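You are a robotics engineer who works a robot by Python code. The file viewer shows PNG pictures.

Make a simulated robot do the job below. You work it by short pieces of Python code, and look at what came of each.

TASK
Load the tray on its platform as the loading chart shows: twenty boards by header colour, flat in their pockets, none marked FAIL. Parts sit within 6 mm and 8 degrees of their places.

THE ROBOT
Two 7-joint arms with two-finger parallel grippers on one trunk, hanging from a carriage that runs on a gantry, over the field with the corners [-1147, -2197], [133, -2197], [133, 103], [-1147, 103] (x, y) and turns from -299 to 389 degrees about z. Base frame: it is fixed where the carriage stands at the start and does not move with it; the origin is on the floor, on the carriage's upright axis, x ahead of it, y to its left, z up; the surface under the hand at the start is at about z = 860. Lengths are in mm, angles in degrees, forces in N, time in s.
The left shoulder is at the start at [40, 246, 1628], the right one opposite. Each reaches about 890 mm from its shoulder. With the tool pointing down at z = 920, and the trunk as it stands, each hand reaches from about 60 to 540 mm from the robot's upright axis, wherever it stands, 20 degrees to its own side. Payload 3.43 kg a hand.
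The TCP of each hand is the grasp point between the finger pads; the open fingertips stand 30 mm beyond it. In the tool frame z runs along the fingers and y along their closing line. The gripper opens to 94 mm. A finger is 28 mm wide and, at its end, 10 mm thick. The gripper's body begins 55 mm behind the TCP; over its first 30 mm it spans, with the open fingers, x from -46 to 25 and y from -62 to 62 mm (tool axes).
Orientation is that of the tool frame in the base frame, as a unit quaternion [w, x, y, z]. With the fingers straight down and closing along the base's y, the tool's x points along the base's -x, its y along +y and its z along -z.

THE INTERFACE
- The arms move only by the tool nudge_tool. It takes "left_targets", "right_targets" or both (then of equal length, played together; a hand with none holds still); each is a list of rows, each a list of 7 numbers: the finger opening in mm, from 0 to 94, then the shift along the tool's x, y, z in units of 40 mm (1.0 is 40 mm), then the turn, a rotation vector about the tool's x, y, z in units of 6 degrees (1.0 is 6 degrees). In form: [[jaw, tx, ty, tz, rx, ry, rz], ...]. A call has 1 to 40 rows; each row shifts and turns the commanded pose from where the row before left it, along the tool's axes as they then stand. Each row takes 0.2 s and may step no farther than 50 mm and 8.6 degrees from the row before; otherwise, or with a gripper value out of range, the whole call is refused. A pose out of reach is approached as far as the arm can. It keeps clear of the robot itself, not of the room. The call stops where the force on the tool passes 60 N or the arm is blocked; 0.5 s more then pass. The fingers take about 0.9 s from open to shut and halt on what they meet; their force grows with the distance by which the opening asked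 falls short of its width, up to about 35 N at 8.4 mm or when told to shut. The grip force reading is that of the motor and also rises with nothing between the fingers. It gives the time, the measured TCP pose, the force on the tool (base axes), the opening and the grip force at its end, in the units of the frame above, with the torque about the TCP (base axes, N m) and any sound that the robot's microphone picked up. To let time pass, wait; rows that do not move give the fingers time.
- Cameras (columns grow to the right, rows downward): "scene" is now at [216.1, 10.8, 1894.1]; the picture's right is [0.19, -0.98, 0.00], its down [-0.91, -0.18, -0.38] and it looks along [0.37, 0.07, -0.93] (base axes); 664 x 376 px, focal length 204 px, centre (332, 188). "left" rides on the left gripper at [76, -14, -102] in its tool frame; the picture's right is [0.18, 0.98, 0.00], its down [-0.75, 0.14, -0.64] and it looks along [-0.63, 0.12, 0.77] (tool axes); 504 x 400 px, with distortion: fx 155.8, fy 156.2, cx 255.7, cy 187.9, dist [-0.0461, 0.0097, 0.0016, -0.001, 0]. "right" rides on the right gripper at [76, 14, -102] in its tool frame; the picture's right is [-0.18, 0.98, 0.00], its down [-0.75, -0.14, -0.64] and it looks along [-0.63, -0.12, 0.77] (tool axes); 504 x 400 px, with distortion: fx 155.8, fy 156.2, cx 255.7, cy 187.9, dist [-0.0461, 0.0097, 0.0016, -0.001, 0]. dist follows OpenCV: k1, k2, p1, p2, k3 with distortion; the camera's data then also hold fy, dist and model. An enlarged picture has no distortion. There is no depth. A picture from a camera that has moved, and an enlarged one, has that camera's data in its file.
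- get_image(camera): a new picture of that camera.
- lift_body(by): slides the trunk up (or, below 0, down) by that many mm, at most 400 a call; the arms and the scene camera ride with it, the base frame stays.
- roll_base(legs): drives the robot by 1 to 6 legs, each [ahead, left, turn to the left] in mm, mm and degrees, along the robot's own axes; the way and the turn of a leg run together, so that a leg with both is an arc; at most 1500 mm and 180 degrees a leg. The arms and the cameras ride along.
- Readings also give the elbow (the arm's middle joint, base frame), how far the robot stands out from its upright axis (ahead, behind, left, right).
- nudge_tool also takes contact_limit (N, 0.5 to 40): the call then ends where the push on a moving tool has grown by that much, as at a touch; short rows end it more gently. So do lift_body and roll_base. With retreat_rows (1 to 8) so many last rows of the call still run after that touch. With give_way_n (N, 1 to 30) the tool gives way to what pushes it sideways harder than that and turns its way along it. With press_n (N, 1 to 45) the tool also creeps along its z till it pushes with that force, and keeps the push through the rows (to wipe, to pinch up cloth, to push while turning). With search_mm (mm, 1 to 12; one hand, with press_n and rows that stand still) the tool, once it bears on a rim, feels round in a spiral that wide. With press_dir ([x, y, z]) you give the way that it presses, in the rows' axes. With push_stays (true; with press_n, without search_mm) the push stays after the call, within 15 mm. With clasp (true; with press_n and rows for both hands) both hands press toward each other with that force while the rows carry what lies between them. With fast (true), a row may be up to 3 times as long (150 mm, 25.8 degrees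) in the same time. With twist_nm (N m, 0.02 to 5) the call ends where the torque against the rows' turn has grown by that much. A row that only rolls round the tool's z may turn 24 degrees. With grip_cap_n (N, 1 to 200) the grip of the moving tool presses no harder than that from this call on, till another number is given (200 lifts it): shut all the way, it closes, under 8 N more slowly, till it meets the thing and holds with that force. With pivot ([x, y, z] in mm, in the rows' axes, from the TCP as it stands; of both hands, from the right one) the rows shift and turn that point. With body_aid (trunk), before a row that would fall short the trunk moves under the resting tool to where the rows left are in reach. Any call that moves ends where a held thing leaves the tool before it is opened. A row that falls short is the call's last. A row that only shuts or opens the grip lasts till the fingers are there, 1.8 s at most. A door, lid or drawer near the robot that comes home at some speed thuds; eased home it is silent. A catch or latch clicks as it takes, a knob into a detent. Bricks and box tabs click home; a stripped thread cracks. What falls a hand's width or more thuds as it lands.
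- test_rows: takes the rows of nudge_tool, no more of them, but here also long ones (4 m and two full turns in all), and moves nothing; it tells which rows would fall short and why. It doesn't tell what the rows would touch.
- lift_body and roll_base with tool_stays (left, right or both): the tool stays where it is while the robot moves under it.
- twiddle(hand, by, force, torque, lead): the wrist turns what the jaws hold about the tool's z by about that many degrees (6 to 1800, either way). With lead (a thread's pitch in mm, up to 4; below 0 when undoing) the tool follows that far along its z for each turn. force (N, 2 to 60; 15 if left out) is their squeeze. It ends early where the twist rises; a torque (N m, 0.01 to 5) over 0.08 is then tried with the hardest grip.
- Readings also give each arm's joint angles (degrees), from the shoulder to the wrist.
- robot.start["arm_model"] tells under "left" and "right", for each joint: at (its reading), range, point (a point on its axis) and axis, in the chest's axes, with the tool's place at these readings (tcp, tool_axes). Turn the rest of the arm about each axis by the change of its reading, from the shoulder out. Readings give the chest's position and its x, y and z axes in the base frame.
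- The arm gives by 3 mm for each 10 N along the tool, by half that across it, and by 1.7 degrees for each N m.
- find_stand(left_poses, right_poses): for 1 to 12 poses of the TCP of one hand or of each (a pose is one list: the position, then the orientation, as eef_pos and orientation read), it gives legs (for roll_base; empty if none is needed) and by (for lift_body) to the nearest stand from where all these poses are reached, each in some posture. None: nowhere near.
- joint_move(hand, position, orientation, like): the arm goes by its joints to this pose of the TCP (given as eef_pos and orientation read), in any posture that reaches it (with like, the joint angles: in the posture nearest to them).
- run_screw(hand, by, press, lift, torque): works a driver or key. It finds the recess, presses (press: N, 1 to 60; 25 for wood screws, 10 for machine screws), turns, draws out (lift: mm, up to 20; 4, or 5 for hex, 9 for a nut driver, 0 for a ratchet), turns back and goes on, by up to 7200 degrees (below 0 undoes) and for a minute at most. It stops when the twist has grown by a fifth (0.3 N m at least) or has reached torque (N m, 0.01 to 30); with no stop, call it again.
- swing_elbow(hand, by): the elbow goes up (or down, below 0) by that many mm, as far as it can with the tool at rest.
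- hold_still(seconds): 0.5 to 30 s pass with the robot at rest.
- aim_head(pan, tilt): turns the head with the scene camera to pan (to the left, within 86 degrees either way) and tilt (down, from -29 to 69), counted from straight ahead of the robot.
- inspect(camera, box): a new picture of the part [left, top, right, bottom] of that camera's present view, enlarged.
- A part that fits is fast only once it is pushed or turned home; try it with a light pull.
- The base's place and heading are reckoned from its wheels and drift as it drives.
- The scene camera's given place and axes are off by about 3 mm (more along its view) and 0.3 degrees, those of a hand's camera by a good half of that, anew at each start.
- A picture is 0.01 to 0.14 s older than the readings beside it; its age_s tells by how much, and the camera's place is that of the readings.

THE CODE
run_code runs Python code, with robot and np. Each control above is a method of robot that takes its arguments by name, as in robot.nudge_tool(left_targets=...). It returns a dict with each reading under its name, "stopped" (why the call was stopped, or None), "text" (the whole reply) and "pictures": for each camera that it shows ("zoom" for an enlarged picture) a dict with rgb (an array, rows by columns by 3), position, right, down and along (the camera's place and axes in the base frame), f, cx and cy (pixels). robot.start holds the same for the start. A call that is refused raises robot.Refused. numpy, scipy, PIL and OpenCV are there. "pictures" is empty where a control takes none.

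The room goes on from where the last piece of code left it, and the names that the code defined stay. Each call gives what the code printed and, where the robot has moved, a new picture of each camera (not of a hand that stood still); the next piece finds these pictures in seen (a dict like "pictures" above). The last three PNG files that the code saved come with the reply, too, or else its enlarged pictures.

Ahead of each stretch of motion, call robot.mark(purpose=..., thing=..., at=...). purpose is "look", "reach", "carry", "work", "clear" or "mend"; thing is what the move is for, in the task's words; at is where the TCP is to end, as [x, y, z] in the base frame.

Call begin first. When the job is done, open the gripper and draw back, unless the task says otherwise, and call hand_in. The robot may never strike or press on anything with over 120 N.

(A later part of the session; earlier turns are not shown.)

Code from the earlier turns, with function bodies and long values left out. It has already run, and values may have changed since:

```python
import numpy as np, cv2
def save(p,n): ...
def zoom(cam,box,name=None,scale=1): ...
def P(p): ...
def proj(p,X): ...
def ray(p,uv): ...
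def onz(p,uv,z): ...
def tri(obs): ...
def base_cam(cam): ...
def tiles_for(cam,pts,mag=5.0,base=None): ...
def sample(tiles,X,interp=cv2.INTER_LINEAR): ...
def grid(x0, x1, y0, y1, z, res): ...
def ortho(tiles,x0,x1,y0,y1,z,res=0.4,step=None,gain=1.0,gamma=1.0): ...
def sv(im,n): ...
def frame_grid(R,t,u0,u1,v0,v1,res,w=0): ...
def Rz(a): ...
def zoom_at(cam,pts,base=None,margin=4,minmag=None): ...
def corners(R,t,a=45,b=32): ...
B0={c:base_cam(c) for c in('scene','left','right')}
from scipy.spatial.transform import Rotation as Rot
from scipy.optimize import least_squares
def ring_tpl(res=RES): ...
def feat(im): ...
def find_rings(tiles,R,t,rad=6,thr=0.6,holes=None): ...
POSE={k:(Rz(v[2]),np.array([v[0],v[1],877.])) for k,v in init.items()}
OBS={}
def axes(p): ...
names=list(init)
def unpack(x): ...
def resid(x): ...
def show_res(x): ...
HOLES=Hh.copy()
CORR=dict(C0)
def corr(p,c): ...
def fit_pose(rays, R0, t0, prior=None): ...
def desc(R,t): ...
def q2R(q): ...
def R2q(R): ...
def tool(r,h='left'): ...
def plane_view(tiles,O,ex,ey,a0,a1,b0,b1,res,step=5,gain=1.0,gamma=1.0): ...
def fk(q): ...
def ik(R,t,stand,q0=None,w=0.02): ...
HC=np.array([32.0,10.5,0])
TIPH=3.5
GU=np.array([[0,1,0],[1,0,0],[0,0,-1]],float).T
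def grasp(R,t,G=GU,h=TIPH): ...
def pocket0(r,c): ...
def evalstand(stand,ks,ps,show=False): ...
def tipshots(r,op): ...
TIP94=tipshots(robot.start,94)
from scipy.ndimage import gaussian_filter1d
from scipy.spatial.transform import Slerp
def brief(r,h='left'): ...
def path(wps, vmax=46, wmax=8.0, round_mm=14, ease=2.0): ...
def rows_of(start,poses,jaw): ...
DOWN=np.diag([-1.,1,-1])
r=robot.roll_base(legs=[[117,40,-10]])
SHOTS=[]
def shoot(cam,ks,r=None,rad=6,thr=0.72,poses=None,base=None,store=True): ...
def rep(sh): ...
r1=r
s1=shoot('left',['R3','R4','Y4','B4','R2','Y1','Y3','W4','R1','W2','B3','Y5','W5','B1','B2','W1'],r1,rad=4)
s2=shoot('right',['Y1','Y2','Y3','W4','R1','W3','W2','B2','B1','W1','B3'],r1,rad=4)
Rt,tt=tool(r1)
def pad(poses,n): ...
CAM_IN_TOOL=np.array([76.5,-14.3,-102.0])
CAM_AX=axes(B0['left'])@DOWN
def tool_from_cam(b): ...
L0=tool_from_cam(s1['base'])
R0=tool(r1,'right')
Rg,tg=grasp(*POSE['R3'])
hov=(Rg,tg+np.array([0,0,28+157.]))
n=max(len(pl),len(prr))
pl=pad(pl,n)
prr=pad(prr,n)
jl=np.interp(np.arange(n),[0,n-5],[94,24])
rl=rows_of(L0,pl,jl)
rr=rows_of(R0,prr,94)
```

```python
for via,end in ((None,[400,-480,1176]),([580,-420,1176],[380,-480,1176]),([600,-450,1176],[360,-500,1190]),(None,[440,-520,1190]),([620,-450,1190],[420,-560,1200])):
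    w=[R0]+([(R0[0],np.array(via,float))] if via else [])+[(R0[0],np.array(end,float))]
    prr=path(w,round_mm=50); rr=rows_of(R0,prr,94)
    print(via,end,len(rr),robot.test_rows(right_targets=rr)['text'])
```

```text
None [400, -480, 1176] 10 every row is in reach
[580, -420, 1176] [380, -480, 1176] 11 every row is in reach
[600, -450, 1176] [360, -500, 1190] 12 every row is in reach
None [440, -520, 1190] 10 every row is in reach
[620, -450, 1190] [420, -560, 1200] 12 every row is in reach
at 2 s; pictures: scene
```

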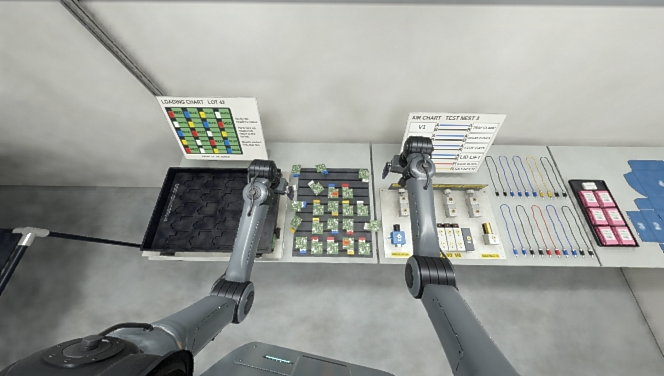

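```python
prr=pad(path([R0,(R0[0],np.array([400,-480,1176.]))]),n); rr=rows_of(R0,prr,94)
robot.mark(purpose='reach',thing='red board',at=[float(v) for v in tg+[0,0,40]])
r=robot.nudge_tool(left_targets=rl,right_targets=rr); brief(r); brief(r,'right')
sA=shoot('left',['B5','R3','R4','Y4','B4','R2','Y1','Y2','Y5','B3'],r,rad=4); rep(sA); print(tool_from_cam(sA['base'])[1],hov[1])
r=robot.lift_body(by=-145); brief(r); print(r['chest position'])
sB=shoot('left',['B5','R3','R4','Y4','B4','R2','Y1','Y2','Y5'],r,rad=4); rep(sB); print(tool_from_cam(sB['base'])[1],hov[1]-[0,0,145])
TIP24=tipshots(r,24); rB=r
sv(np.hstack([cv2.resize(np.asarray(p['rgb']).astype('uint8'),None,fx=1.5,fy=1.5,interpolation=cv2.INTER_CUBIC) for p in TIP24]),'a.png')
for p in TIP24: print(p['f'],p['cx'],p['cy'])
```

```text
t=4.0 left [ 564.8  164.7 1120.4] ypr [-41.33  -0.07   0.15] open 53.8 grip 0.1 F [-0.3, 0.6, -0.4] q [-2.7, -1.1, -2.6, 101.1, -9.1, -98.5, -19.8] elbow [212.7, 252.8, 1288.6] stopped None
t=4.0 right [ 578.8 -340.2 1176.5] ypr [-9.98  0.    0.  ] open 93.9 grip 0.1 F [1.1, -0.3, -0.8] q [19.0, -4.8, 19.2, 85.3, -41.8, -105.8, 23.8] elbow [252.6, -226.1, 1316.8] stopped None
   B5 0(0.98):1.7,1.0 1(0.99):1.7,1.1 2(0.97):1.7,1.1 3(0.84):1.7,1.2
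   R3 0(0.97):1.6,1.2 1(0.98):1.7,1.1 2(0.96):1.7,1.0 3(0.77):1.7,1.0
   R4 0(0.97):1.6,1.2 1(0.99):1.7,1.1 2(0.96):1.7,1.1 3(0.82):1.7,1.1
   Y4 0(0.96):1.7,1.1 1(0.99):1.7,1.1 2(0.97):1.8,1.0 3(0.81):1.8,1.0
   B4 0(0.98):1.7,1.0 1(0.99):1.6,1.1 2(0.97):1.7,1.1 3(0.81):1.8,1.1
   R2 0(0.98):1.8,0.9 1(0.99):1.7,1.0 2(0.97):1.7,1.0 3(0.80):1.8,1.1
   Y1 0(0.96):1.6,1.1 1(0.77):1.7,1.4 2(0.96):1.6,1.0 3(0.83):1.8,0.9
   Y2 1(0.99):1.6,1.0
   Y5 0(0.98):2.0,1.0 1(0.98):1.9,1.1 2(0.95):1.7,1.1 3(0.82):1.8,1.1
   B3 0(0.98):1.7,1.2 1(0.99):1.7,1.2 2(0.95):1.9,1.3 3(0.80):1.7,1.3
[ 565.19  165.27 1121.81] [ 480.26   84.94 1095.78]
t=6.3 left [564.2 165.8 976.1] ypr [-41.33   0.04   0.11] open 53.8 grip 0.0 F [0.0, -0.6, -0.4] q [-2.6, -1.2, -2.3, 101.2, -9.4, -98.6, -19.7] elbow [211.7, 254.1, 1141.3] stopped None
[118.1, 30.6, 1483.6]
   B5 0(0.98):1.5,1.1 1(0.98):1.4,1.1 2(0.96):1.4,1.0 3(0.84):1.5,1.1
   R3 0(0.97):1.6,1.1 1(0.98):1.7,1.2 2(0.96):1.7,1.2 3(0.80):1.7,1.2
   R4 0(0.96):1.8,1.4 1(0.99):1.9,1.5 2(0.96):1.8,1.6 3(0.82):1.8,1.4
   Y4 0(0.94):1.5,1.3 1(0.98):1.5,1.4 2(0.97):1.5,1.5
   B4 0(0.93):1.6,1.7 1(0.98):1.5,1.6 2(0.96):1.6,1.5 3(0.85):1.6,1.7
   R2 1(0.99):1.6,2.0 2(0.96):1.7,1.9 3(0.81):1.7,2.2
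   Y1 0(0.95):1.3,1.5 2(0.74):1.2,1.5 3(0.79):1.4,1.6
   Y5 0(0.97):1.6,1.2 1(0.98):1.5,1.4 2(0.94):1.3,1.3 3(0.78):1.4,1.2
[565.24 165.72 977.41] [480.26  84.94 950.78]
924.1 153.2 323.4
935.1 350.5 358.1
at 6 s; pictures: scene, right, left, a.png
```

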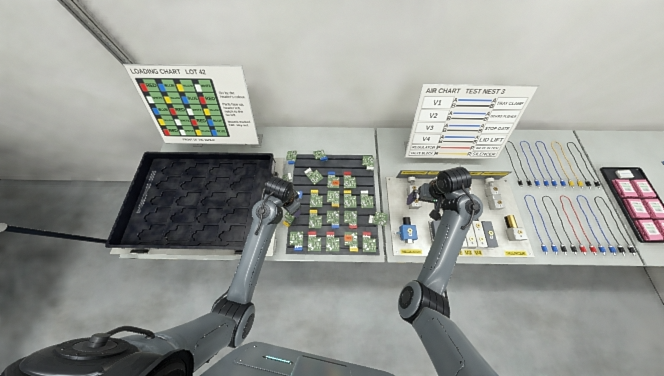

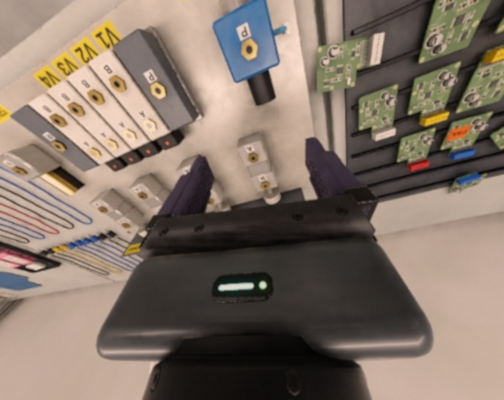

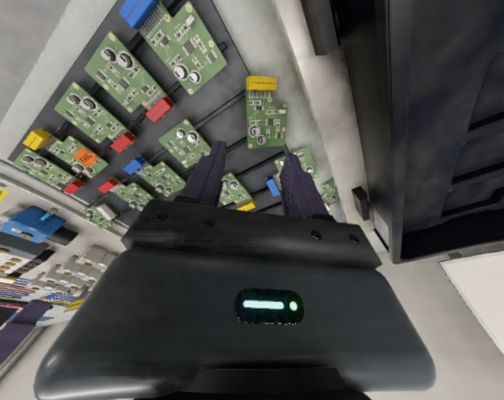

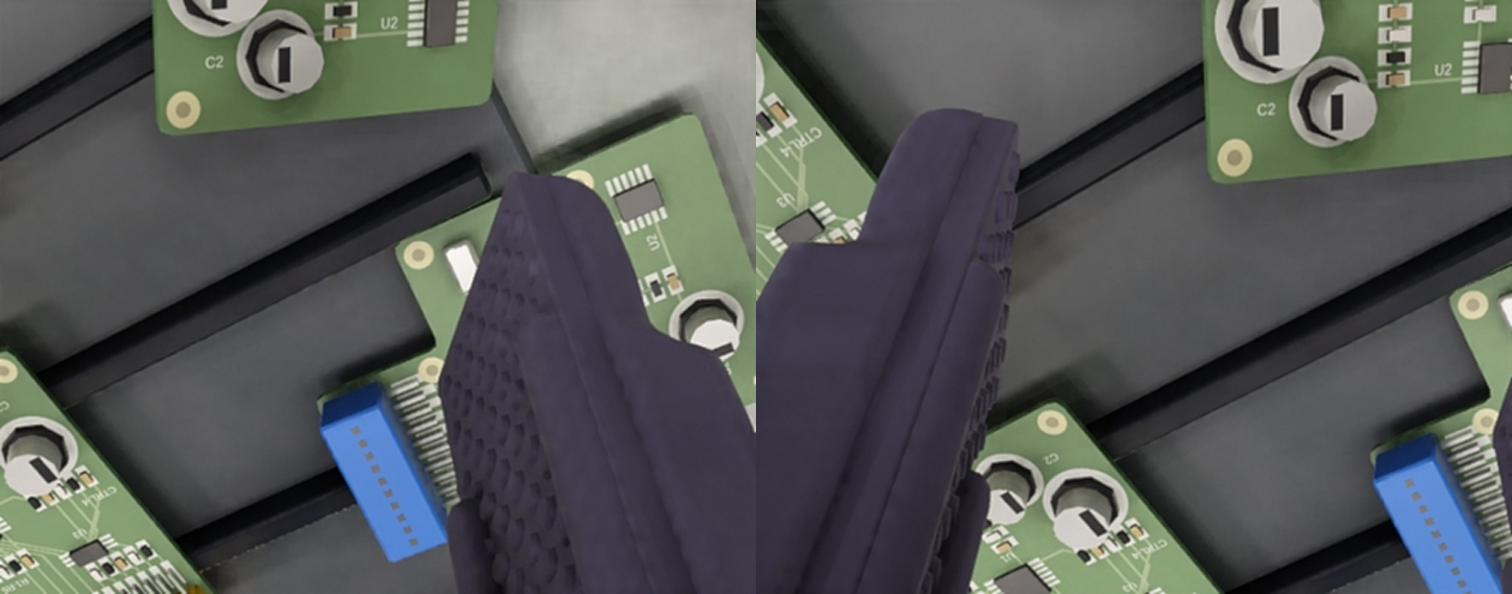

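```python
print(rB['text'])
Rr=tool(rB,'right')
for end in ([400,-480,1031],[480,-500,1031],[540,-520,1031],[450,-560,1031]):
    prr=path([Rr,(Rr[0],np.array(end,float))]); rr=rows_of(Rr,prr,94)
    print(end,len(rr),robot.test_rows(right_targets=rr)['text'])
Lc=tool_from_cam(sB['base']); hov=(Rg,tg+np.array([0,0,30.]))
pl=path([Lc,hov]); rl=rows_of(Lc,pl,24); print(len(rl),robot.test_rows(left_targets=rl)['text'])
```

```text
clock: 6.3
left_eef_pos: [564.2, 165.8, 976.1]
left_orientation: [0.0, 0.353, 0.936, 0.001]
left_ft_force: [0.0, -0.6, -0.4]
left_torque: [-0.02, 0.02, -0.01]
left_opening: 53.8
left_grip_force: 0.0
left_joint angles: [-2.6, -1.2, -2.3, 101.2, -9.4, -98.6, -19.7]
left_elbow: [211.7, 254.1, 1141.3]
right_eef_pos: [577.5, -340.3, 1032.1]
right_orientation: [0.0, 0.087, 0.996, 0.0]
right_ft_force: [1.0, 0.3, 0.2]
right_torque: [0.01, -0.02, -0.02]
right_opening: 93.9
right_grip_force: 0.1
right_joint angles: [19.4, -5.2, 20.2, 85.1, -44.1, -106.2, 25.3]
right_elbow: [256.3, -223.7, 1174.7]
trunk travel left (down, up): [-636.0, 145.0]
robot x, y, heading: [120.0, 31.3, -9.9]
stands out: [568.0, 94.0, 305.0, 372.0]
chest position: [118.1, 30.6, 1483.6]
chest axes: [[0.9847, -0.1744, 0.0], [0.1744, 0.9847, 0.0], [0.0, 0.0, 1.0]]
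head pan, tilt: [10.9, 67.8]
[400, -480, 1031] 7 right hand would fall short: row 1, 2, 3, 4, 5, 6, 7 (row 1: the arm would meet the robot's body; short by 11.0 mm and 0.0 degrees; another posture of the arm reaches the last pose; with body_aid the robot looks for a place from which the rows are in reach)
[480, -500, 1031] 7 right hand would fall short: row 1, 2, 3, 4, 5, 6, 7 (row 1: the arm would meet the robot's body; short by 8.0 mm and 0.0 degrees; another posture of the arm reaches the last pose; with body_aid the robot looks for a place from which the rows are in reach)
[540, -520, 1031] 6 right hand would fall short: row 1, 2, 3, 4, 5, 6 (row 1: the arm would meet the robot's body; short by 10.0 mm and 0.0 degrees; another posture of the arm reaches the last pose; with body_aid the robot looks for a place from which the rows are in reach)
[450, -560, 1031] 8 right hand would fall short: row 1, 2, 3, 4, 5, 6, 7, 8 (row 1: the arm would meet the robot's body; short by 9.0 mm and 0.0 degrees; another posture of the arm reaches the last pose; with body_aid the robot looks for a place from which the rows are in reach)
8 every row is in reach
at 6 s; pictures: scene
```

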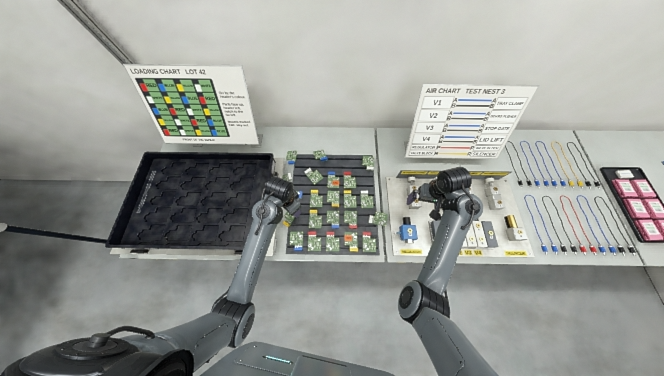

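```python
AMR=robot.start['arm_model']['right']
def fkr(q):
    qa_=np.array(AMR['at']);PT_=np.array(AMR['point']);AX_=np.array(AMR['axis']);R=np.eye(3);t=np.zeros(3);pts=[]
    for i in range(7):
        pts.append(R@PT_[i]+t)
        Ri=Rot.from_rotvec(AX_[i]/np.linalg.norm(AX_[i])*np.radians(q[i]-qa_[i])).as_matrix()
        t=t+R@(PT_[i]-Ri@PT_[i]);R=R@Ri
    return R@np.array(AMR['tool_axes']).T,R@np.array(AMR['tcp'])+t,np.array(pts)
Rb=Rz(-10);cb=np.array([118.5,30.5,1483.])
endp=np.array([400,-480,1040.]);q0=np.array([0,18,15,100,0,-100,20.])
def f(q):
    A,b,_=fkr(q); return np.r_[Rb@b+cb-endp,Rot.from_matrix(Rb@A@Rr[0].T).as_rotvec()*200,0.02*(q-q0)*[0,1,0,0,.1,0,0]]
qe=least_squares(f,q0).x; print(qe)
qs=np.array(rB['right_joint angles'])
for s_ in np.linspace(0,1,6):
    A,b,pts=fkr(qs+(qe-qs)*s_); print(Rb@b+cb,Rb@pts[3]+cb)
```

```text
[  -3.64   16.76   11.71  105.16   50.12 -112.59  -59.01]
[ 577.75 -339.97 1032.34] [ 256.52 -223.57 1173.6 ]
[ 540.71 -383.63 1024.88] [ 227.66 -243.96 1162.92]
[ 502.36 -419.48 1023.15] [ 197.66 -264.11 1156.07]
[ 465.04 -447.17 1025.99] [ 167.14 -283.98 1153.15]
[ 430.55 -467.08 1032.03] [ 136.72 -303.56 1154.2 ]
[ 400. -480. 1040.] [ 107.02 -322.82 1159.16]
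at 6 s; pictures: none, as the robot has not moved
```

```python
qe=np.array([-5,17,8,108,0,-90,10.])
for s_ in np.linspace(0,1,4):
    A,b,pts=fkr(qs+(qe-qs)*s_); print(Rb@b+cb,Rb@pts[3]+cb,(Rb@A)[:,2])
pe=Rb@b+cb
robot.mark(purpose='clear',thing='idle right hand, out of the way of the rack',at=[float(v) for v in pe])
r=robot.joint_move(hand='right',position=[float(v) for v in pe],orientation=R2q(Rb@A),like=[float(v) for v in qe]); brief(r,'right')
ST={}
def here():
    b=base_cam('left'); return tool_from_cam(b)
def run(poses,jaw,start=None,tol=4,**kw):
    start=start or ST['cmd']
    rows=rows_of(start,poses,jaw)
    r=robot.nudge_tool(left_targets=rows,**kw); ST['r']=r
    R,t=tool_from_cam(r['pictures']['left']) if 'left' in r['pictures'] else here()
    e=t-poses[-1][1]; a=np.degrees(Rot.from_matrix(R@poses[-1][0].T).as_rotvec())
    ST['cmd']=poses[-1]; ST['at']=(R,t); ST['base']=r['pictures'].get('left')
    extra=[l for l in r['text'].split('\n') if not any(l.startswith(k) for k in('clock','left_','right_','trunk travel','robot x','stands out','chest','head pan'))]
    print('t=%.1f n=%d at'%(r['clock'],len(rows)),np.round(t,1),'err',np.round(e,1),np.round(a,1),'open',r['left_opening'],'grip',r['left_grip_force'],'F',r['left_ft_force'],'q',[int(v) for v in r['left_joint angles']],'elb',[int(v) for v in r['left_elbow']],r['stopped'] or '',extra or '')
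    if (np.linalg.norm(e)>tol or np.linalg.norm(a)>3) or r['stopped']:
        ST['cmd']=(R,t)
        if not kw.get('contact_limit'): raise RuntimeError('move did not end as planned')
    return r
ST['cmd']=here(); print(ST['cmd'][1])
robot.mark(purpose='reach',thing='red board',at=[float(v) for v in hov[1]])
r=run(path([ST['cmd'],hov]),24)
sC=shoot('left',['B5','R3','R4','Y4','B4','Y5'],r,rad=4); rep(sC)
TIP24b=tipshots(r,24); rC=r
sv(np.hstack([cv2.resize(np.asarray(p['rgb']).astype('uint8'),None,fx=1.5,fy=1.5,interpolation=cv2.INTER_CUBIC) for p in TIP24b]),'a.png')
for p in TIP24b: print(p['f'],p['cx'],p['cy'])
```

```text
[ 577.75 -339.97 1032.34] [ 256.52 -223.57 1173.6 ] [ 0.  0. -1.]
[ 542.03 -396.77 1024.65] [ 205.43 -256.84 1157.2 ] [ 0.04 -0.1  -0.99]
[ 508.73 -442.11 1030.05] [ 152.18 -289.34 1152.23] [ 0.1  -0.23 -0.97]
[ 478.9  -472.83 1045.83] [  99.88 -321.01 1158.84] [ 0.17 -0.35 -0.92]
t=8.0 right [ 479.2 -473.6 1045.8] ypr [-22.14 -17.32 -15.43] open 93.9 grip 0.0 F [0.2, -0.3, 0.8] q [-4.8, 16.7, 9.0, 107.9, -4.8, -90.2, 13.7] elbow [98.7, -322.0, 1156.8] stopped None
[565.56 165.95 977.11]
t=10.1 n=8 at [478.6  83.5 941.2] err [-1.6 -1.5  0.5] [ 0.1 -0.1 -0.3] open 24.2 grip 0.1 F [-0.3, 0.3, 0.3] q [-9, 1, -15, 102, -25, -93, -36] elb [175, 273, 1143]  ["left joints allow a turn about the tool's z of: [170.0, -290.0]"]
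   B5 0(0.96):1.5,-1.0 1(0.97):1.6,-0.9 2(0.94):1.6,-0.9 3(0.82):1.6,-0.8
   R3 0(0.95):1.4,-0.7 1(0.97):1.4,-0.8
   R4 0(0.96):1.3,-0.7
   Y4 0(0.95):1.5,-0.9 2(0.94):1.3,-1.1 3(0.80):1.5,-1.1
   B4 1(0.78):1.5,-0.8
   Y5 0(0.98):1.4,-1.0 1(0.98):1.2,-1.2 2(0.94):1.2,-1.3 3(0.80):1.4,-1.1
939.3 151.5 328.7
935.1 350.5 358.1
at 10 s; pictures: scene, right, left, a.png
```

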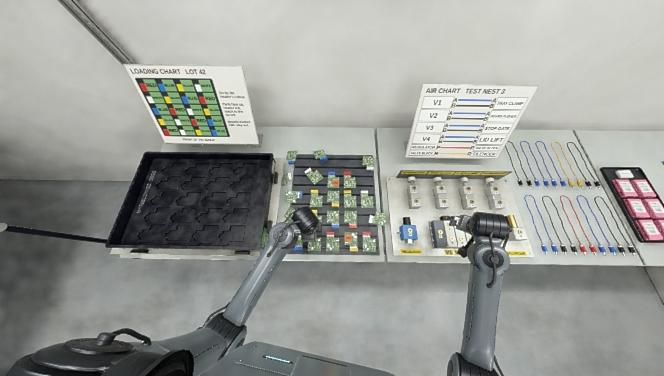

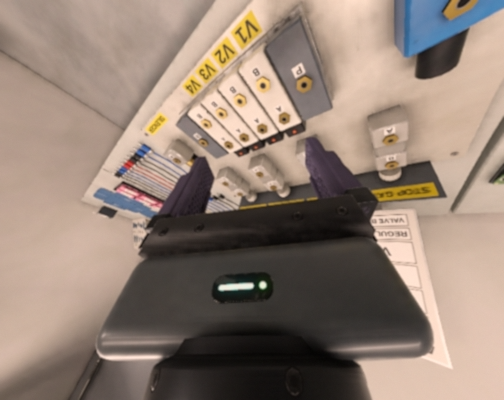

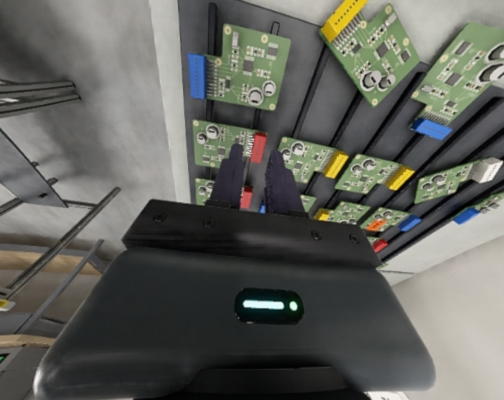

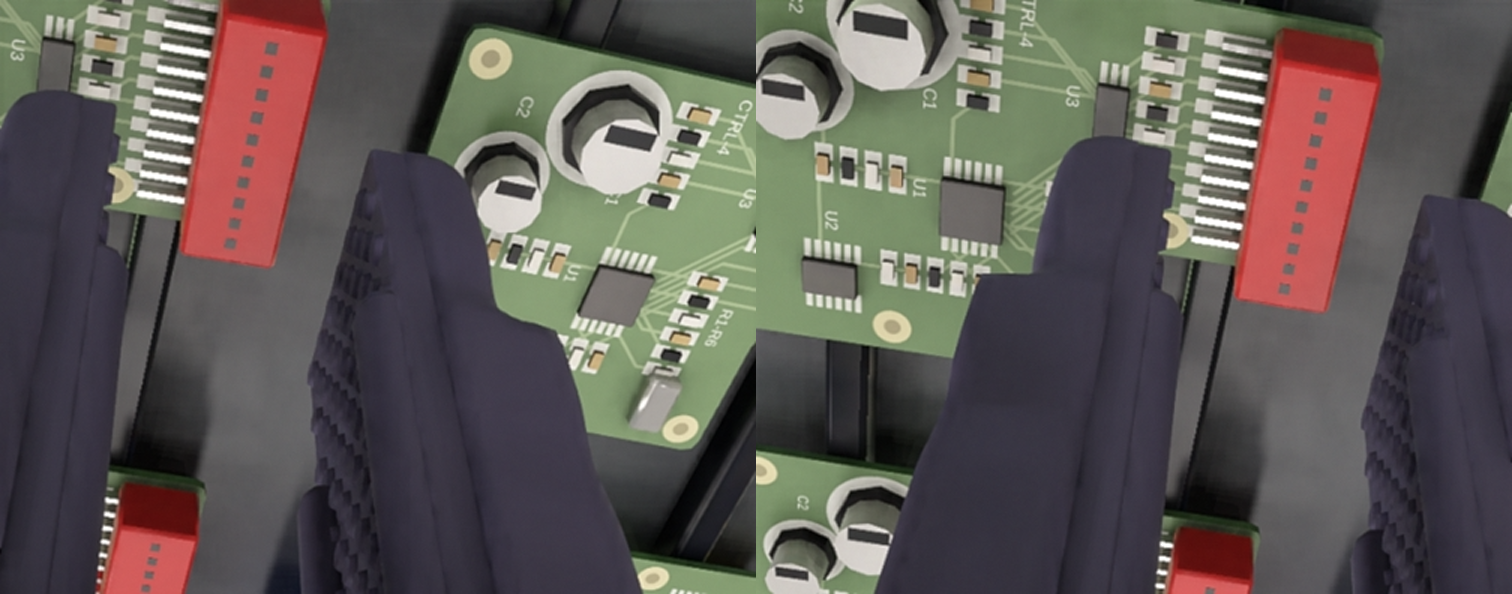

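```python
tipobs=[(TIP94[0],93.9,1,14,(381,142)),(TIP94[0],93.9,1,-14,(286,346)),(TIP94[1],93.9,-1,14,(406,126)),(TIP94[1],93.9,-1,-14,(413,370)),
(TIP24[0],53.8,1,14,(512,171)),(TIP24[0],53.8,1,-14,(439,382)),(TIP24[1],53.8,-1,14,(262,122)),
(TIP24b[0],24.1,1,14,(369,151)),(TIP24b[0],24.1,-1,14,(115,104)),(TIP24b[1],24.1,-1,14,(415,149)),(TIP24b[1],24.1,1,14,(667,197)),(TIP24b[0],24.1,1,-14,(309,375))]
s0=dict(cam='left',base=B0['left'],obs={k:OBS[k,'left'] for k in names if OBS[k,'left']},tool=tool(robot.start))
LS=[s0,s1,sA,sB,sC]
print([np.round((sh['base']['position']-sh['tool'][1])@sh['tool'][0],1) for sh in LS])
flat=[k for k in names]
def res2(x,show=False):
    dp,dr=x[0:3],x[3:6]; cg=CAM_IN_TOOL+x[6:9]; sc=1+x[9]/1000; zo=x[10]; off=x[11:14]; de,hw,tz=x[14:17]; r=[]
    Rc=Rot.from_rotvec(np.radians(dr)).as_matrix()
    for n_,sh in enumerate(LS):
        e=x[17+6*n_:23+6*n_]
        A=axes(sh['base']); A2=Rot.from_rotvec(np.radians(e[3:])).as_matrix()@Rc@A; pos=sh['base']['position']+A.T@dp+e[:3]
        r+=list(e[:3]/0.25)+list(e[3:]/0.04)
        r+=list(((sh['base']['position']-sh['tool'][1])@sh['tool'][0]-cg)/0.8)
        rr=[]
        for k,o in sh['obs'].items():
            if k not in flat: continue
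            for i,v in o.items():
                if v['s']<0.8: continue
                X=POSE[k][0]@HOLES[i]+POSE[k][1]; c0=np.array([560,0,877.28]); X=c0+(X-c0)*sc+[0,0,zo]
                if n_>0: X=Rz(off[2])@(X-c0)+c0+[off[0],off[1],0]
                rr+=list(np.cross(A2@(X-pos),v['cam'])/0.1)
        r+=rr
        if show: print(n_,e,np.std(rr)*.1)
    ct=cg+CAM_AX.T@dp; At=Rc@CAM_AX
    for p,op,sy,xx,uv in tipobs:
        X=np.array([np.sign(xx)*(14+hw),sy*(op/2+de),30+tz]); d=np.array([(uv[0]/1.5-p['cx'])/p['f'],(uv[1]/1.5-p['cy'])/p['f'],1]);d/=np.linalg.norm(d)
        ee=np.cross(At@(X-ct),d); r+=list(ee/0.25)
        if show: print(op,sy,xx,ee)
    r+=list(dp/[1.2,1.2,2.5])+list(dr/0.15)+list(off/[1.5,1.5,0.2])+[de/0.7,hw/0.3,tz/0.5]+list((cg-[76,-14,-102])/0.4)
    if show: print('true cam in tool',ct)
    return np.array(r)
s2_=least_squares(res2,np.zeros(17+6*len(LS)),loss='soft_l1'); x=s2_.x; res2(x,True)
sd=np.sqrt(np.diag(np.linalg.inv(s2_.jac.T@s2_.jac)))
print('dp',x[:3],'dr',x[3:6],'cg',CAM_IN_TOOL+x[6:9],'scale',x[9],'z',x[10],'off',x[11:14],'finger',x[14:17]); print(sd[:17])
```

```text
[array([  77.1,  -14.4, -103.1]), array([  77.5,  -15.2, -101.6]), array([  76.6,  -13.5, -103.4]), array([  75.7,  -13.9, -103.3]), array([  75.6,  -13.4, -102.7])]
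0 [-0.01  0.13  0.01  0.   -0.01 -0.01] 0.045506994350050345
1 [ 0.46  0.09 -0.23 -0.   -0.01 -0.  ] 0.051316207984792486
2 [-0.18 -0.41 -0.06 -0.02  0.02  0.01] 0.0432679192314757
3 [-0.05 -0.15  0.16  0.06  0.12 -0.03] 0.037934710643086185
4 [-0.05  1.32  0.09 -0.02 -0.04  0.09] 0.03273606536702144
93.9 1 14 [0.11 0.28 0.02]
93.9 1 -14 [ 0.29  0.05 -0.08]
93.9 -1 14 [0.06 0.07 0.05]
93.9 -1 -14 [-0.11  0.05 -0.03]
53.8 1 14 [-0.    0.01  0.  ]
53.8 1 -14 [ 0.27  0.19 -0.03]
53.8 -1 14 [ 0.09 -0.1  -0.01]
24.1 1 14 [-0.22 -0.22 -0.03]
24.1 -1 14 [-0.01 -0.12 -0.03]
24.1 -1 14 [ 0.07 -0.03 -0.  ]
24.1 1 14 [-0.26 -0.21 -0.03]
24.1 1 -14 [-0.47 -0.15  0.01]
true cam in tool [ 73.98 -13.08 -99.84]
dp [0.19 0.08 3.47] dr [ 0.06 -0.02  0.02] cg [  76.2   -13.69 -102.45] scale -0.05317298026436531 z 0.08310255918433637 off [ 1.21  0.44 -0.01] finger [ 0.77 -0.28 -0.06]
[0.26 0.49 0.67 0.03 0.03 0.03 0.28 0.26 0.42 0.99 0.83 0.33 0.3  0.05 0.14 0.13 0.49]
at 10 s; pictures: none, as the robot has not moved
```

```python
CORR['left']=(x[0:3].copy(),x[3:6].copy()); CAM_IN_TOOL=CAM_IN_TOOL+x[6:9]
def world_fix(sh,ks=None):
    # rigid move of the model that fits the picture (reading frame <- model frame)
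    cpos=corr(sh['base'],'left')['position']; data=[(POSE[k][0]@HOLES[i]+POSE[k][1],v['X']) for k,o in sh['obs'].items() if (ks is None or k in ks) for i,v in o.items() if v['s']>0.78]
    M=np.array([d[0] for d in data]);D=np.array([d[1] for d in data])-cpos;D/=np.linalg.norm(D,axis=1,keepdims=True);c0=M.mean(0)
    def f(y):
        X=Rot.from_rotvec(np.radians(y[3:])).apply(M-c0)+c0+y[:3]
        return np.r_[np.cross(X-cpos,D).ravel()/0.08,y[:3]/[3,3,1.5],y[3:]/[.2,.2,.5]]
    s=least_squares(f,np.zeros(6),loss='soft_l1'); y=s.x; R=Rot.from_rotvec(np.radians(y[3:])).as_matrix()
    print('  fix',len(M),'pts',np.round(y,2),'rms %.2f'%(np.std(s.fun[:-6])*.08))
    return R,c0+y[:3]-R@c0
def app(T,P_): return T[0]@P_[0],T[0]@P_[1]+T[1]
def to_cmd(target):
    # command that brings the real tool to target, given the present lag between command and tool
    Rc,tc=ST['cmd'];Ra,ta=ST['at']; return target[0]@Ra.T@Rc, target[1]+(tc-ta)
def near_boards(t,n=6,d=170): 
    ks=sorted([k for k in POSE if k not in DONE],key=lambda k:np.linalg.norm(POSE[k][1][:2]-t[:2])); return [k for k in ks if np.linalg.norm(POSE[k][1][:2]-t[:2])<d][:n]
DONE={}
ST['at']=here()
sh=shoot('left',['B5','R3','R4','Y4'],rC,rad=4); Tf=world_fix(sh)
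bp=app(Tf,POSE['R3']); g=grasp(*bp); print(g[1],ST['at'][1],ST['cmd'][1])
robot.mark(purpose='reach',thing='red board',at=[float(v) for v in g[1]])
gc=to_cmd(g)
r=run(path([ST['cmd'],(gc[0],gc[1]+[0,0,16]),gc],vmax=14,round_mm=4),22)
sD=shoot('left',['B5','R3','R4','Y4'],r,rad=4); Tf=world_fix(sD); rep(sD)
bp=app(Tf,POSE['R3']); Ra,ta=ST['at']; print('tool in board',bp[0].T@(ta-bp[1]),np.degrees(Rot.from_matrix((bp[0]@GU).T@Ra).as_rotvec()))
sv(np.asarray(sD['tiles']['R3']['rgb']).astype('uint8'),'a.png')
```

```text
fix 10 pts [ 1.28 -0.93 -0.01 -0.01 -0.02 -0.12] rms 0.03
[481.5   84.   910.77] [478.    83.75 940.8 ] [480.26  84.94 940.78]
t=11.3 n=5 at [482.8  84.1 909.9] err [-1.  -1.1 -0.9] [-0.1 -0.1 -0.5] open 22.2 grip 0.1 F [0.3, 0.5, -0.1] q [-7, 3, -17, 96, -25, -87, -36] elb [185, 277, 1142]  ["left joints allow a turn about the tool's z of: [270.0, -230.0]"]
  fix 9 pts [ 1.09 -0.49 -1.14  0.05 -0.03 -0.14] rms 0.04
   B5 0(0.96):1.0,-0.3 1(0.96):1.2,-0.6 2(0.94):1.5,-0.5 3(0.79):1.5,-0.3
   R3 0(0.95):1.5,0.3 1(0.97):1.3,0.6
   Y4 0(0.92):0.8,0.1 2(0.92):0.1,0.3 3(0.81):0.3,0.0
tool in board [33.47 10.13 33.75] [ 0.01 -0.29  0.19]
at 11 s; pictures: scene, left, a.png
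```

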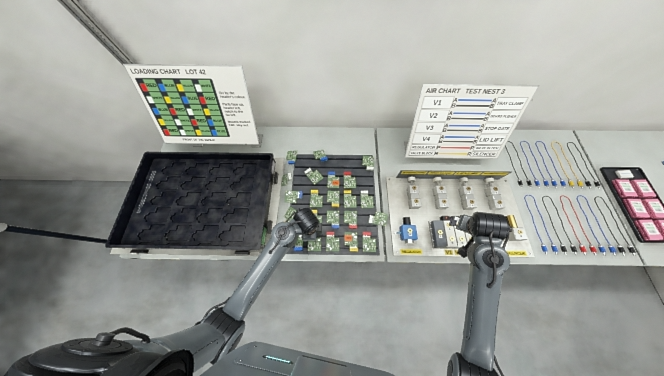

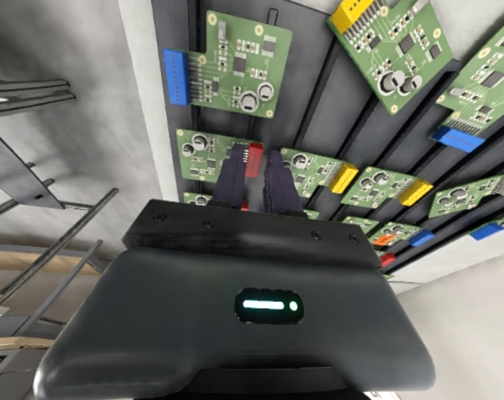

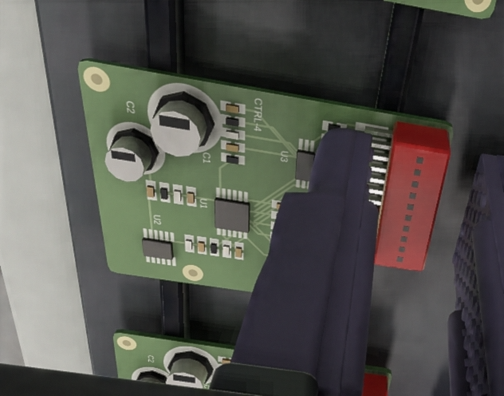

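```python
REF=(sD['tiles']['R3'],bp)
PATCH=[(-35.3,23.5,0,3.2),(-17.9,-23.2,0,3.2),(-28.5,18.5,0,2.8),(-2,22.5,0,3.5),(-25.5,-16.5,1.0,4.5),(-6.5,-4.5,1.0,5),(-7,17,.4,3.5),(-22,-0.5,.4,3.5),(-10,-15,.4,3.5)]
def gray(im): return im.mean(-1).astype(np.float32)
REFP=[gray(sample([REF[0]],frame_grid(*REF[1],u-h,u+h,v-h,v+h,0.1,w),cv2.INTER_CUBIC)) for u,v,w,h in PATCH]
def patch_pose(q,R,t,rad=3,prior=(0.02,0.02),verbose=False):
    for it in range(2):
        M=[];D=[];S=[]
        for (u,v,w,h),tp in zip(PATCH,REFP):
            m=h+rad; im=gray(sample([q],frame_grid(R,t,u-m,u+m,v-m,v+m,0.1,w),cv2.INTER_CUBIC))
            s=cv2.matchTemplate(im,tp,cv2.TM_CCOEFF_NORMED); r0,c0=np.unravel_index(np.argmax(s),s.shape); S.append(round(float(s[r0,c0]),2))
            if s[r0,c0]<0.75 or r0 in(0,s.shape[0]-1) or c0 in(0,s.shape[1]-1): continue
            dr=0.5*(s[r0-1,c0]-s[r0+1,c0])/(s[r0-1,c0]-2*s[r0,c0]+s[r0+1,c0]);dc=0.5*(s[r0,c0-1]-s[r0,c0+1])/(s[r0,c0-1]-2*s[r0,c0]+s[r0,c0+1])
            M.append([u,v,w]); D.append(R@np.array([u+rad-(r0+dr)*.1,v+rad-(c0+dc)*.1,w])+t-q['position'])
        if len(M)<4: print('  patches',S); return None
        M=np.array(M);D=np.array(D);D/=np.linalg.norm(D,axis=1,keepdims=True)
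        def f(y):
            X=M@(Rot.from_rotvec(np.radians(y[3:])).as_matrix()@R).T+t+y[:3]
            return np.r_[np.cross(X-q['position'],D).ravel(),y[:3]*prior[0],y[3:]*prior[1]]
        s=least_squares(f,np.zeros(6),loss='soft_l1',f_scale=0.1); R=Rot.from_rotvec(np.radians(s.x[3:])).as_matrix()@R;t=t+s.x[:3]; rad=1.5
    if verbose or len(M)<7 or np.std(s.fun[:-6])>0.08: print('  patches',S,'rms %.3f'%np.std(s.fun[:-6]))
    return R,t
def inv(T): return T[0].T,-T[0].T@T[1]
NOM=inv((GU,HC+np.array([0,0,TIPH+30])))   # board in the tool
def inhand(guess=None,verbose=False,rad=3):
    b=base_cam('left'); T=tool_from_cam(b); bp=app(T,guess or NOM)
    q=corr(zoom_at('left',corners(*bp),b,margin=2),'left'); ST['q']=q
    bp=patch_pose(q,*bp,rad=rad,verbose=verbose)
    if bp is None: return None
    H=app(inv(T),bp); Ti=inv(H)
    print('  tool in board',np.round(Ti[1],2),'turn',np.round(np.degrees(Rot.from_matrix(Ti[0]@GU.T).as_rotvec()),2))
    return H
# clearance model
BOX={'rimR':([401.5,262.5,906],[808,272,980]),'rimN':([401.5,262.5,906],[412,845,980]),'rimF':([797,262.5,906],[809,845,980]),'rimL':([401.5,815,906],[809,845,980]),
     'tray':([401.5,262.5,906],[808,845,946]),'plat':([380,232,896],[830,880,906]),'clampN':([465,247,906],[522,262,932]),'clampF':([688,247,906],[745,262,932]),'bench':([365,-900,800],[1000,900,861.5]),'chart':([850,290,940],[950,720,1250])}
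def boxpts(lo,hi,step=7):
    ax=[np.linspace(a,b,max(2,int((b-a)/step)+1)) for a,b in zip(lo,hi)]; G=np.stack(np.meshgrid(*ax,indexing='ij'),-1)
    m=np.ones(G.shape[:3],bool); m[1:-1,1:-1,1:-1]=False; return G[m]
def hand_pts(op):
    o=op/2
    return {'finger':np.vstack([boxpts([-14,o,10],[14,o+10,30]),boxpts([-14,-o-10,10],[14,-o,30]),boxpts([-16,o,-55],[16,o+17,10]),boxpts([-16,-o-17,-55],[16,-o,10])]),
            'body':np.vstack([boxpts([-46,-50,-110],[25,50,-55]),boxpts([-45,-45,-200],[45,45,-110])]),'cam':boxpts([55,-38,-135],[100,10,-85])}
BPTS=np.vstack([boxpts([-39,-27,-1.6],[14,27,0]),boxpts([14,-6,-1.6],[39,27,10])])
def clearance(poses,op=20,held=None,start=None,skip=()):
    ps=([start] if start else [])+list(poses); hp=hand_pts(op); best={}
    if held is not None: hp['board']=BPTS@held[0].T+held[1]
    for (Ra,ta),(Rb,tb) in zip(ps,ps[1:]+ps[-1:]):
        sl=Slerp([0,1],Rot.from_matrix([Ra,Rb]))
        for s_ in (0,.25,.5,.75):
            R=sl(s_).as_matrix();t=ta+s_*(tb-ta)
            for nm,P_ in hp.items():
                X=P_@R.T+t
                for bn,(lo,hi) in BOX.items():
                    if (nm,bn) in skip: continue
                    d=np.maximum(np.array(lo)-X,X-np.array(hi)); dd=np.where((d<0).all(1),d.max(1),np.linalg.norm(np.maximum(d,0),axis=1)).min()
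                    if dd<best.get((nm,bn),1e9): best[nm,bn]=dd
    return sorted([(round(float(v),1),k) for k,v in best.items()])[:3]
ZC=1036.
def slerp(Ra,Rb,s_,via=None):
    if via is None: return Slerp([0,1],Rot.from_matrix([Ra,Rb]))(s_).as_matrix()
    return Slerp([0,.5,1],Rot.from_matrix([Ra,via,Rb]))(s_).as_matrix()
def over_rim(A,Bp,upA=32,upB=0,via=None,y1=195,y2=350):
    # A on the rack side, Bp in the tray; a list of waypoints from A to Bp
    a=A[1]+[0,0,upA]; b=Bp[1]+[0,0,upB]
    def at(y):
        s_=np.clip((y-a[1])/(b[1]-a[1]),0,1); return np.array([a[0]+s_*(b[0]-a[0]),a[1]+s_*(b[1]-a[1]),ZC])
    p1=at(y1);p2=at(min(y2,b[1]-30)); P_=[a,p1,p2,b]; d=np.r_[0,np.cumsum([np.linalg.norm(P_[i+1]-P_[i]) for i in range(3)])]; d/=d[-1]
    return ([A] if upA else [])+[(slerp(A[0],Bp[0],s_,via),p) for s_,p in zip(d,P_)]+([Bp] if upB else [])
PK=lambda r,c: pocket0(r,c)
def hover_pocket(rc,H,dz=20):
    R,t=PK(*rc); return app((R,t+[0,0,dz]),inv(H))
robot.mark(purpose='reach',thing='red board',at=[float(v) for v in ST['cmd'][1]])
r=run([ST['cmd']],6)
H=inhand(verbose=True)
hv=hover_pocket((3,2),NOM); pl=path(over_rim(ST['cmd'],hv),round_mm=18)
print(hv[1],len(pl),clearance(pl,12,NOM,ST['cmd'],skip=[('board','bench')]),robot.test_rows(left_targets=rows_of(ST['cmd'],pl,6))['text'])
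sv(np.asarray(ST['q']['rgb']).astype('uint8'),'a.png')
```

```text
t=12.8 n=1 at [482.8  84.  909.8] err [-1.  -1.2 -0.9] [-0.1 -0.1 -0.5] open 11.3 grip 20.9 F [0.2, 0.3, 0.9] q [-7, 3, -17, 96, -25, -87, -36] elb [183, 278, 1141]  ["left joints allow a turn about the tool's z of: [270.0, -230.0]"]
  patches [1.0, 1.0, 0.99, 0.99, 1.0, 1.0, 0.99, 0.99, 0.98] rms 0.004
  tool in board [31.89 10.28 33.76] turn [-0.43 -0.17 -0.15]
[524.7 522.8 995.1] 14 [(14.0, ('board', 'tray')), (18.6, ('board', 'rimR')), (19.1, ('finger', 'tray'))] every row is in reach
at 13 s; pictures: scene, left, a.png
```

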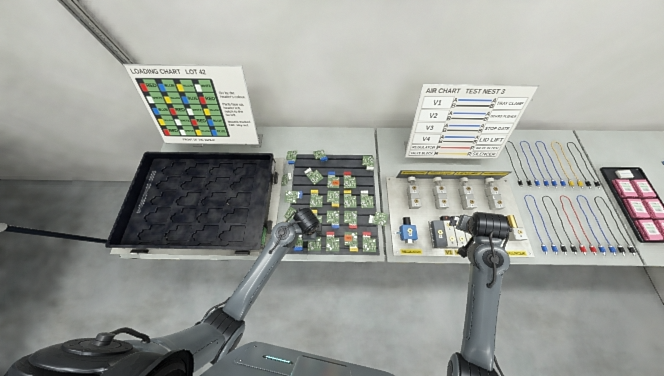

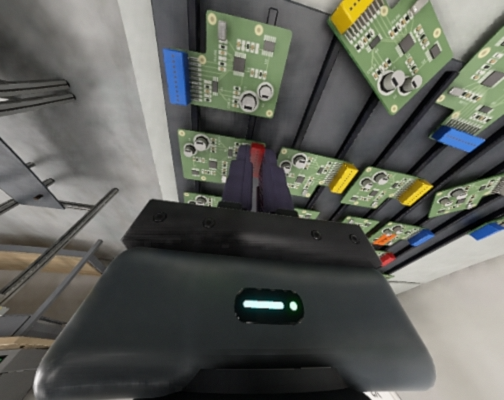

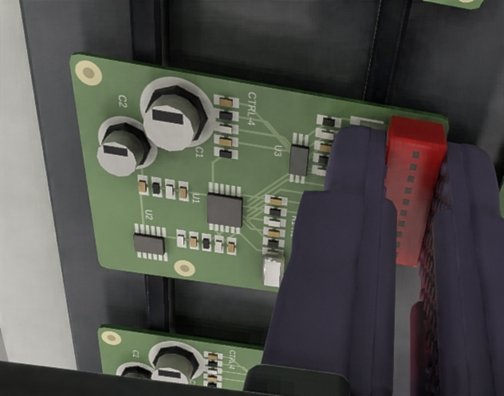

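```python
robot.mark(purpose='carry',thing='red board',at=[float(v) for v in hv[1]-[0,0,18]])
r=run(pl,6)
H=inhand(verbose=True)
def tray_tiles(center,half=(80,125),mag=3.0):
    b=base_cam('left'); G=grid(center[0]-half[0],center[0]+half[0],center[1]-half[1],center[1]+half[1],946,8).reshape(-1,3)
    return [corr(p,'left') for p in tiles_for('left',G,mag,b)],b
c=PK(3,2)[1]; TT,b=tray_tiles(c+[-25,20,0],(100,150)); print(len(TT))
sv(ortho(TT,400,620,360,670,946,0.25,10,gain=1.3,gamma=0.8),'a.png')
```

```text
t=16.1 n=14 at [528.  524.1 994.9] err [ 3.3  1.3 -0.2] [-0.2  0.1 -0.3] open 11.2 grip 20.7 F [0.7, 0.1, -0.1] q [2, 3, 48, 96, 1, -101, -39] elb [244, 300, 1148]  ["left joints allow a turn about the tool's z of: [180.0, -20.0]"]
  patches [1.0, 1.0, 0.91, 0.98, 0.99, 0.98, 0.98, 0.99, 0.98] rms 0.004
  tool in board [31.9  10.29 33.83] turn [-0.38 -0.17 -0.04]
6
at 16 s; pictures: scene, left, a.png
```

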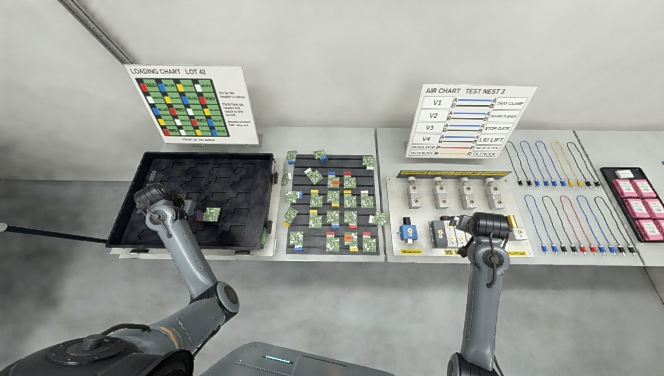

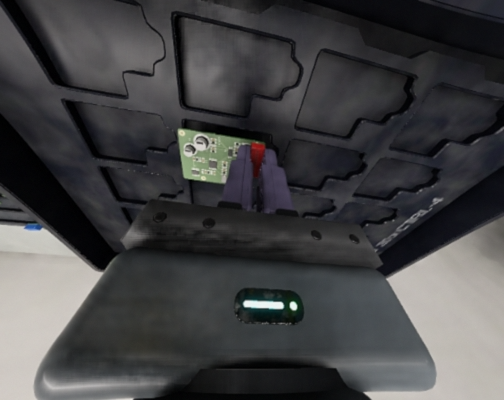

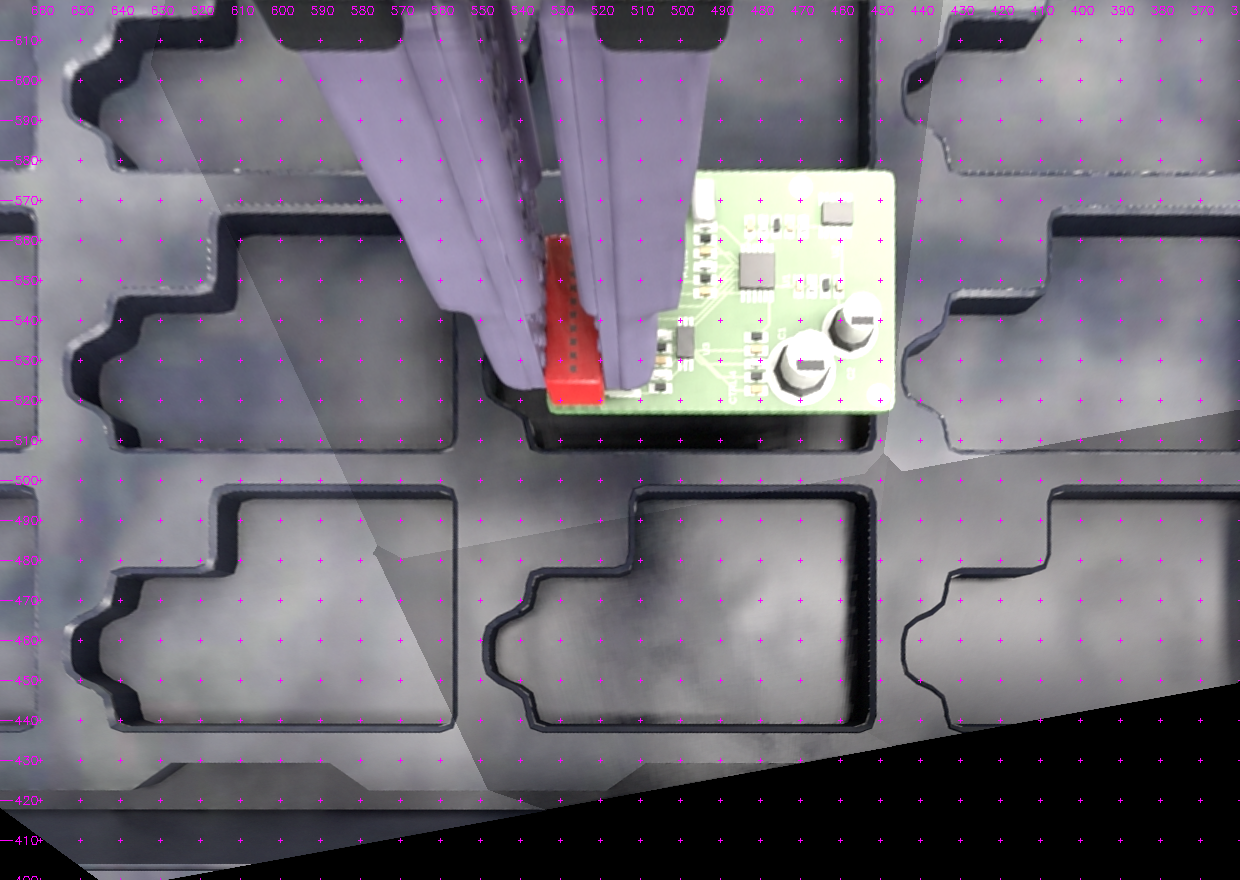

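```python
from scipy.optimize import minimize
# straight pieces of a pocket's outer outline in the board frame: (point a, point b, inward normal)
SEG=[((-38,30.9),(-14,30.9),(0,-1)),((-14,30.9),(10,30.9),(0,-1)),((10,30.9),(36,30.9),(0,-1)),
     ((-38,-30.9),(-12,-30.9),(0,1)),((-12,-30.9),(13,-30.9),(0,1)),((23,-10.1),(39,-10.1),(0,1)),
     ((-43.2,-26),(-43.2,0),(1,0)),((-43.2,0),(-43.2,26),(1,0)),((18.4,-26),(18.4,-14),(-1,0))]
def occl_mask(b,H,op):
    T=tool_from_cam(b); q=corr(b,'left'); m=np.zeros(b['rgb'].shape[:2],np.uint8); o=op/2
    bx=[([-16,o-1,-55],[16,o+18,31]),([-16,-o-18,-55],[16,-o+1,31]),([-46,-70,-110],[27,70,-45])]
    sets=[boxpts(lo,hi,10) for lo,hi in bx]
    if H is not None: sets.append(boxpts([-40,-28,-2],[40,28,6],10)@H[0].T+H[1])
    for S in sets:
        X=S@T[0].T+T[1]; X=X[(X-q['position'])@q['along']>12]
        uv=proj(q,X); cv2.fillConvexPoly(m,cv2.convexHull(np.clip(uv,-900,1500).astype(np.int32)),1)
    m[215:]=1
    return cv2.dilate(m,np.ones((3,3),np.uint8)),q
NS=np.arange(-9,9.01,0.1)
def profiles(tiles,b,H,pks,op=12):
    m,q=occl_mask(b,H,op); out=[]
    for rc in pks:
        R,t=PK(*rc); t=np.array([t[0],t[1],946.])
        for si,(a,c,nn) in enumerate(SEG):
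            a=np.r_[a,0.];c=np.r_[c,0.];nn=R@np.r_[nn,0.]
            P_=(a+np.linspace(0,1,24)[:,None]*(c-a))@R.T+t; X=P_[:,None]+NS[None,:,None]*nn
            uv=np.round(proj(q,X[:,45:-45:10])).astype(int)
            ins=((uv[...,0]>2)&(uv[...,0]<m.shape[1]-3)&(uv[...,1]>2)&(uv[...,1]<m.shape[0]-3)).all(1)
            uv=np.clip(uv,0,[m.shape[1]-1,m.shape[0]-1]); ok=ins&~m[uv[...,1],uv[...,0]].any(1)
            if ok.sum()<10: continue
            im=gray(sample(tiles,X[ok])); good=(im[:,45:-45]>0).all(1)
            if good.sum()<8: continue
            g=np.median(gaussian_filter1d(np.log(im[good]+12),2.0,axis=1,order=1),axis=0)*10
            out.append(dict(rc=rc,si=si,p=P_[ok].mean(0),n=nn,g=g))
    return out,q['position']
def tray_fix(tiles,b,H,pks,op=12,plot=None,x0=(1.5,1.5)):
    pr,cp=profiles(tiles,b,H,pks,op); Pp=np.array([p['p'] for p in pr]);Nn=np.array([p['n'] for p in pr]);c0=Pp.mean(0)
    Gs=np.array([np.sqrt(np.abs(p['g'])+0.02) for p in pr]); idx=np.arange(len(pr))
    def pos(y,off,dz):
        X=(Pp+off*Nn-c0)@Rz(y[3]).T+c0+np.array([y[0],y[1],y[2]+dz]); X=cp+(X-cp)*((946-cp[2])/(X[:,2]-cp[2]))[:,None]
        return ((X-Pp)*Nn).sum(1)
    def val(s_):
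        f=np.clip((s_+9)*10,0,len(NS)-1.001);i=f.astype(int);return Gs[idx,i]*(1-(f-i))+Gs[idx,i+1]*(f-i)
    def sc(y): return -(val(pos(y,0,0)).mean()+val(pos(y,1.3,-1.3)).mean())+0.004*(y[2]/1.5)**2+0.004*(y[3]/0.4)**2
    cand=sorted([(sc([dx,dy,dz,0]),dx,dy,dz) for dx in np.arange(-5,5.1,.4)+x0[0] for dy in np.arange(-5,5.1,.4)+x0[1] for dz in(-1.5,0,1.5)])
    rs=sorted([minimize(sc,[*c[1:],0],method='Nelder-Mead',options=dict(initial_simplex=np.array([*c[1:],0])+np.vstack([np.zeros(4),np.diag([.3,.3,.6,.15])]),xatol=.02,fatol=1e-4)) for c in cand[:8]],key=lambda s:s.fun)
    y=rs[0].x; alt=[s for s in rs if np.linalg.norm(s.x[:2]-y[:2])>0.8]
    print('  tray',len(pr),'edges',np.round(y,2),'score %.2f'%-rs[0].fun,('alt',np.round(alt[0].x,1),round(-alt[0].fun,2)) if alt else '')
    if plot:
        im=np.zeros((len(pr)*14,900+120,3),np.uint8)
        for i,p in enumerate(pr):
            g=np.interp(np.linspace(-9,9,900),NS,p['g']); row=np.clip(128+np.sign(g)*np.sqrt(np.abs(g))*110,0,255); im[i*14:i*14+13,120:]=row[None,:,None]
            cv2.putText(im,'%s %d'%(p['rc'],p['si']),(2,i*14+11),0,0.4,(255,255,0),1)
            for s_,col in((pos(y,0,0)[i],(255,0,0)),(pos(y,1.3,-1.3)[i],(0,255,0)),(pos(y,1.3,-10)[i],(0,120,255))):
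                xx=int(120+(s_+9)*50); cv2.line(im,(xx,i*14+4),(xx,i*14+9),col,2)
        sv(im,plot)
    R=Rz(y[3]); return R,c0+y[:3]-R@c0
Tt=tray_fix(TT,b,H,[(rr_,cc) for rr_ in(2,3,4) for cc in(0,1,2,3)],plot='b.png')
```

```text
tray 56 edges [ 2.84  3.49 -0.21 -0.05] score 1.49 ('alt', array([ 3.2,  2.5, -1.2, -0. ]), np.float64(1.38))
at 16 s; pictures: b.png
```

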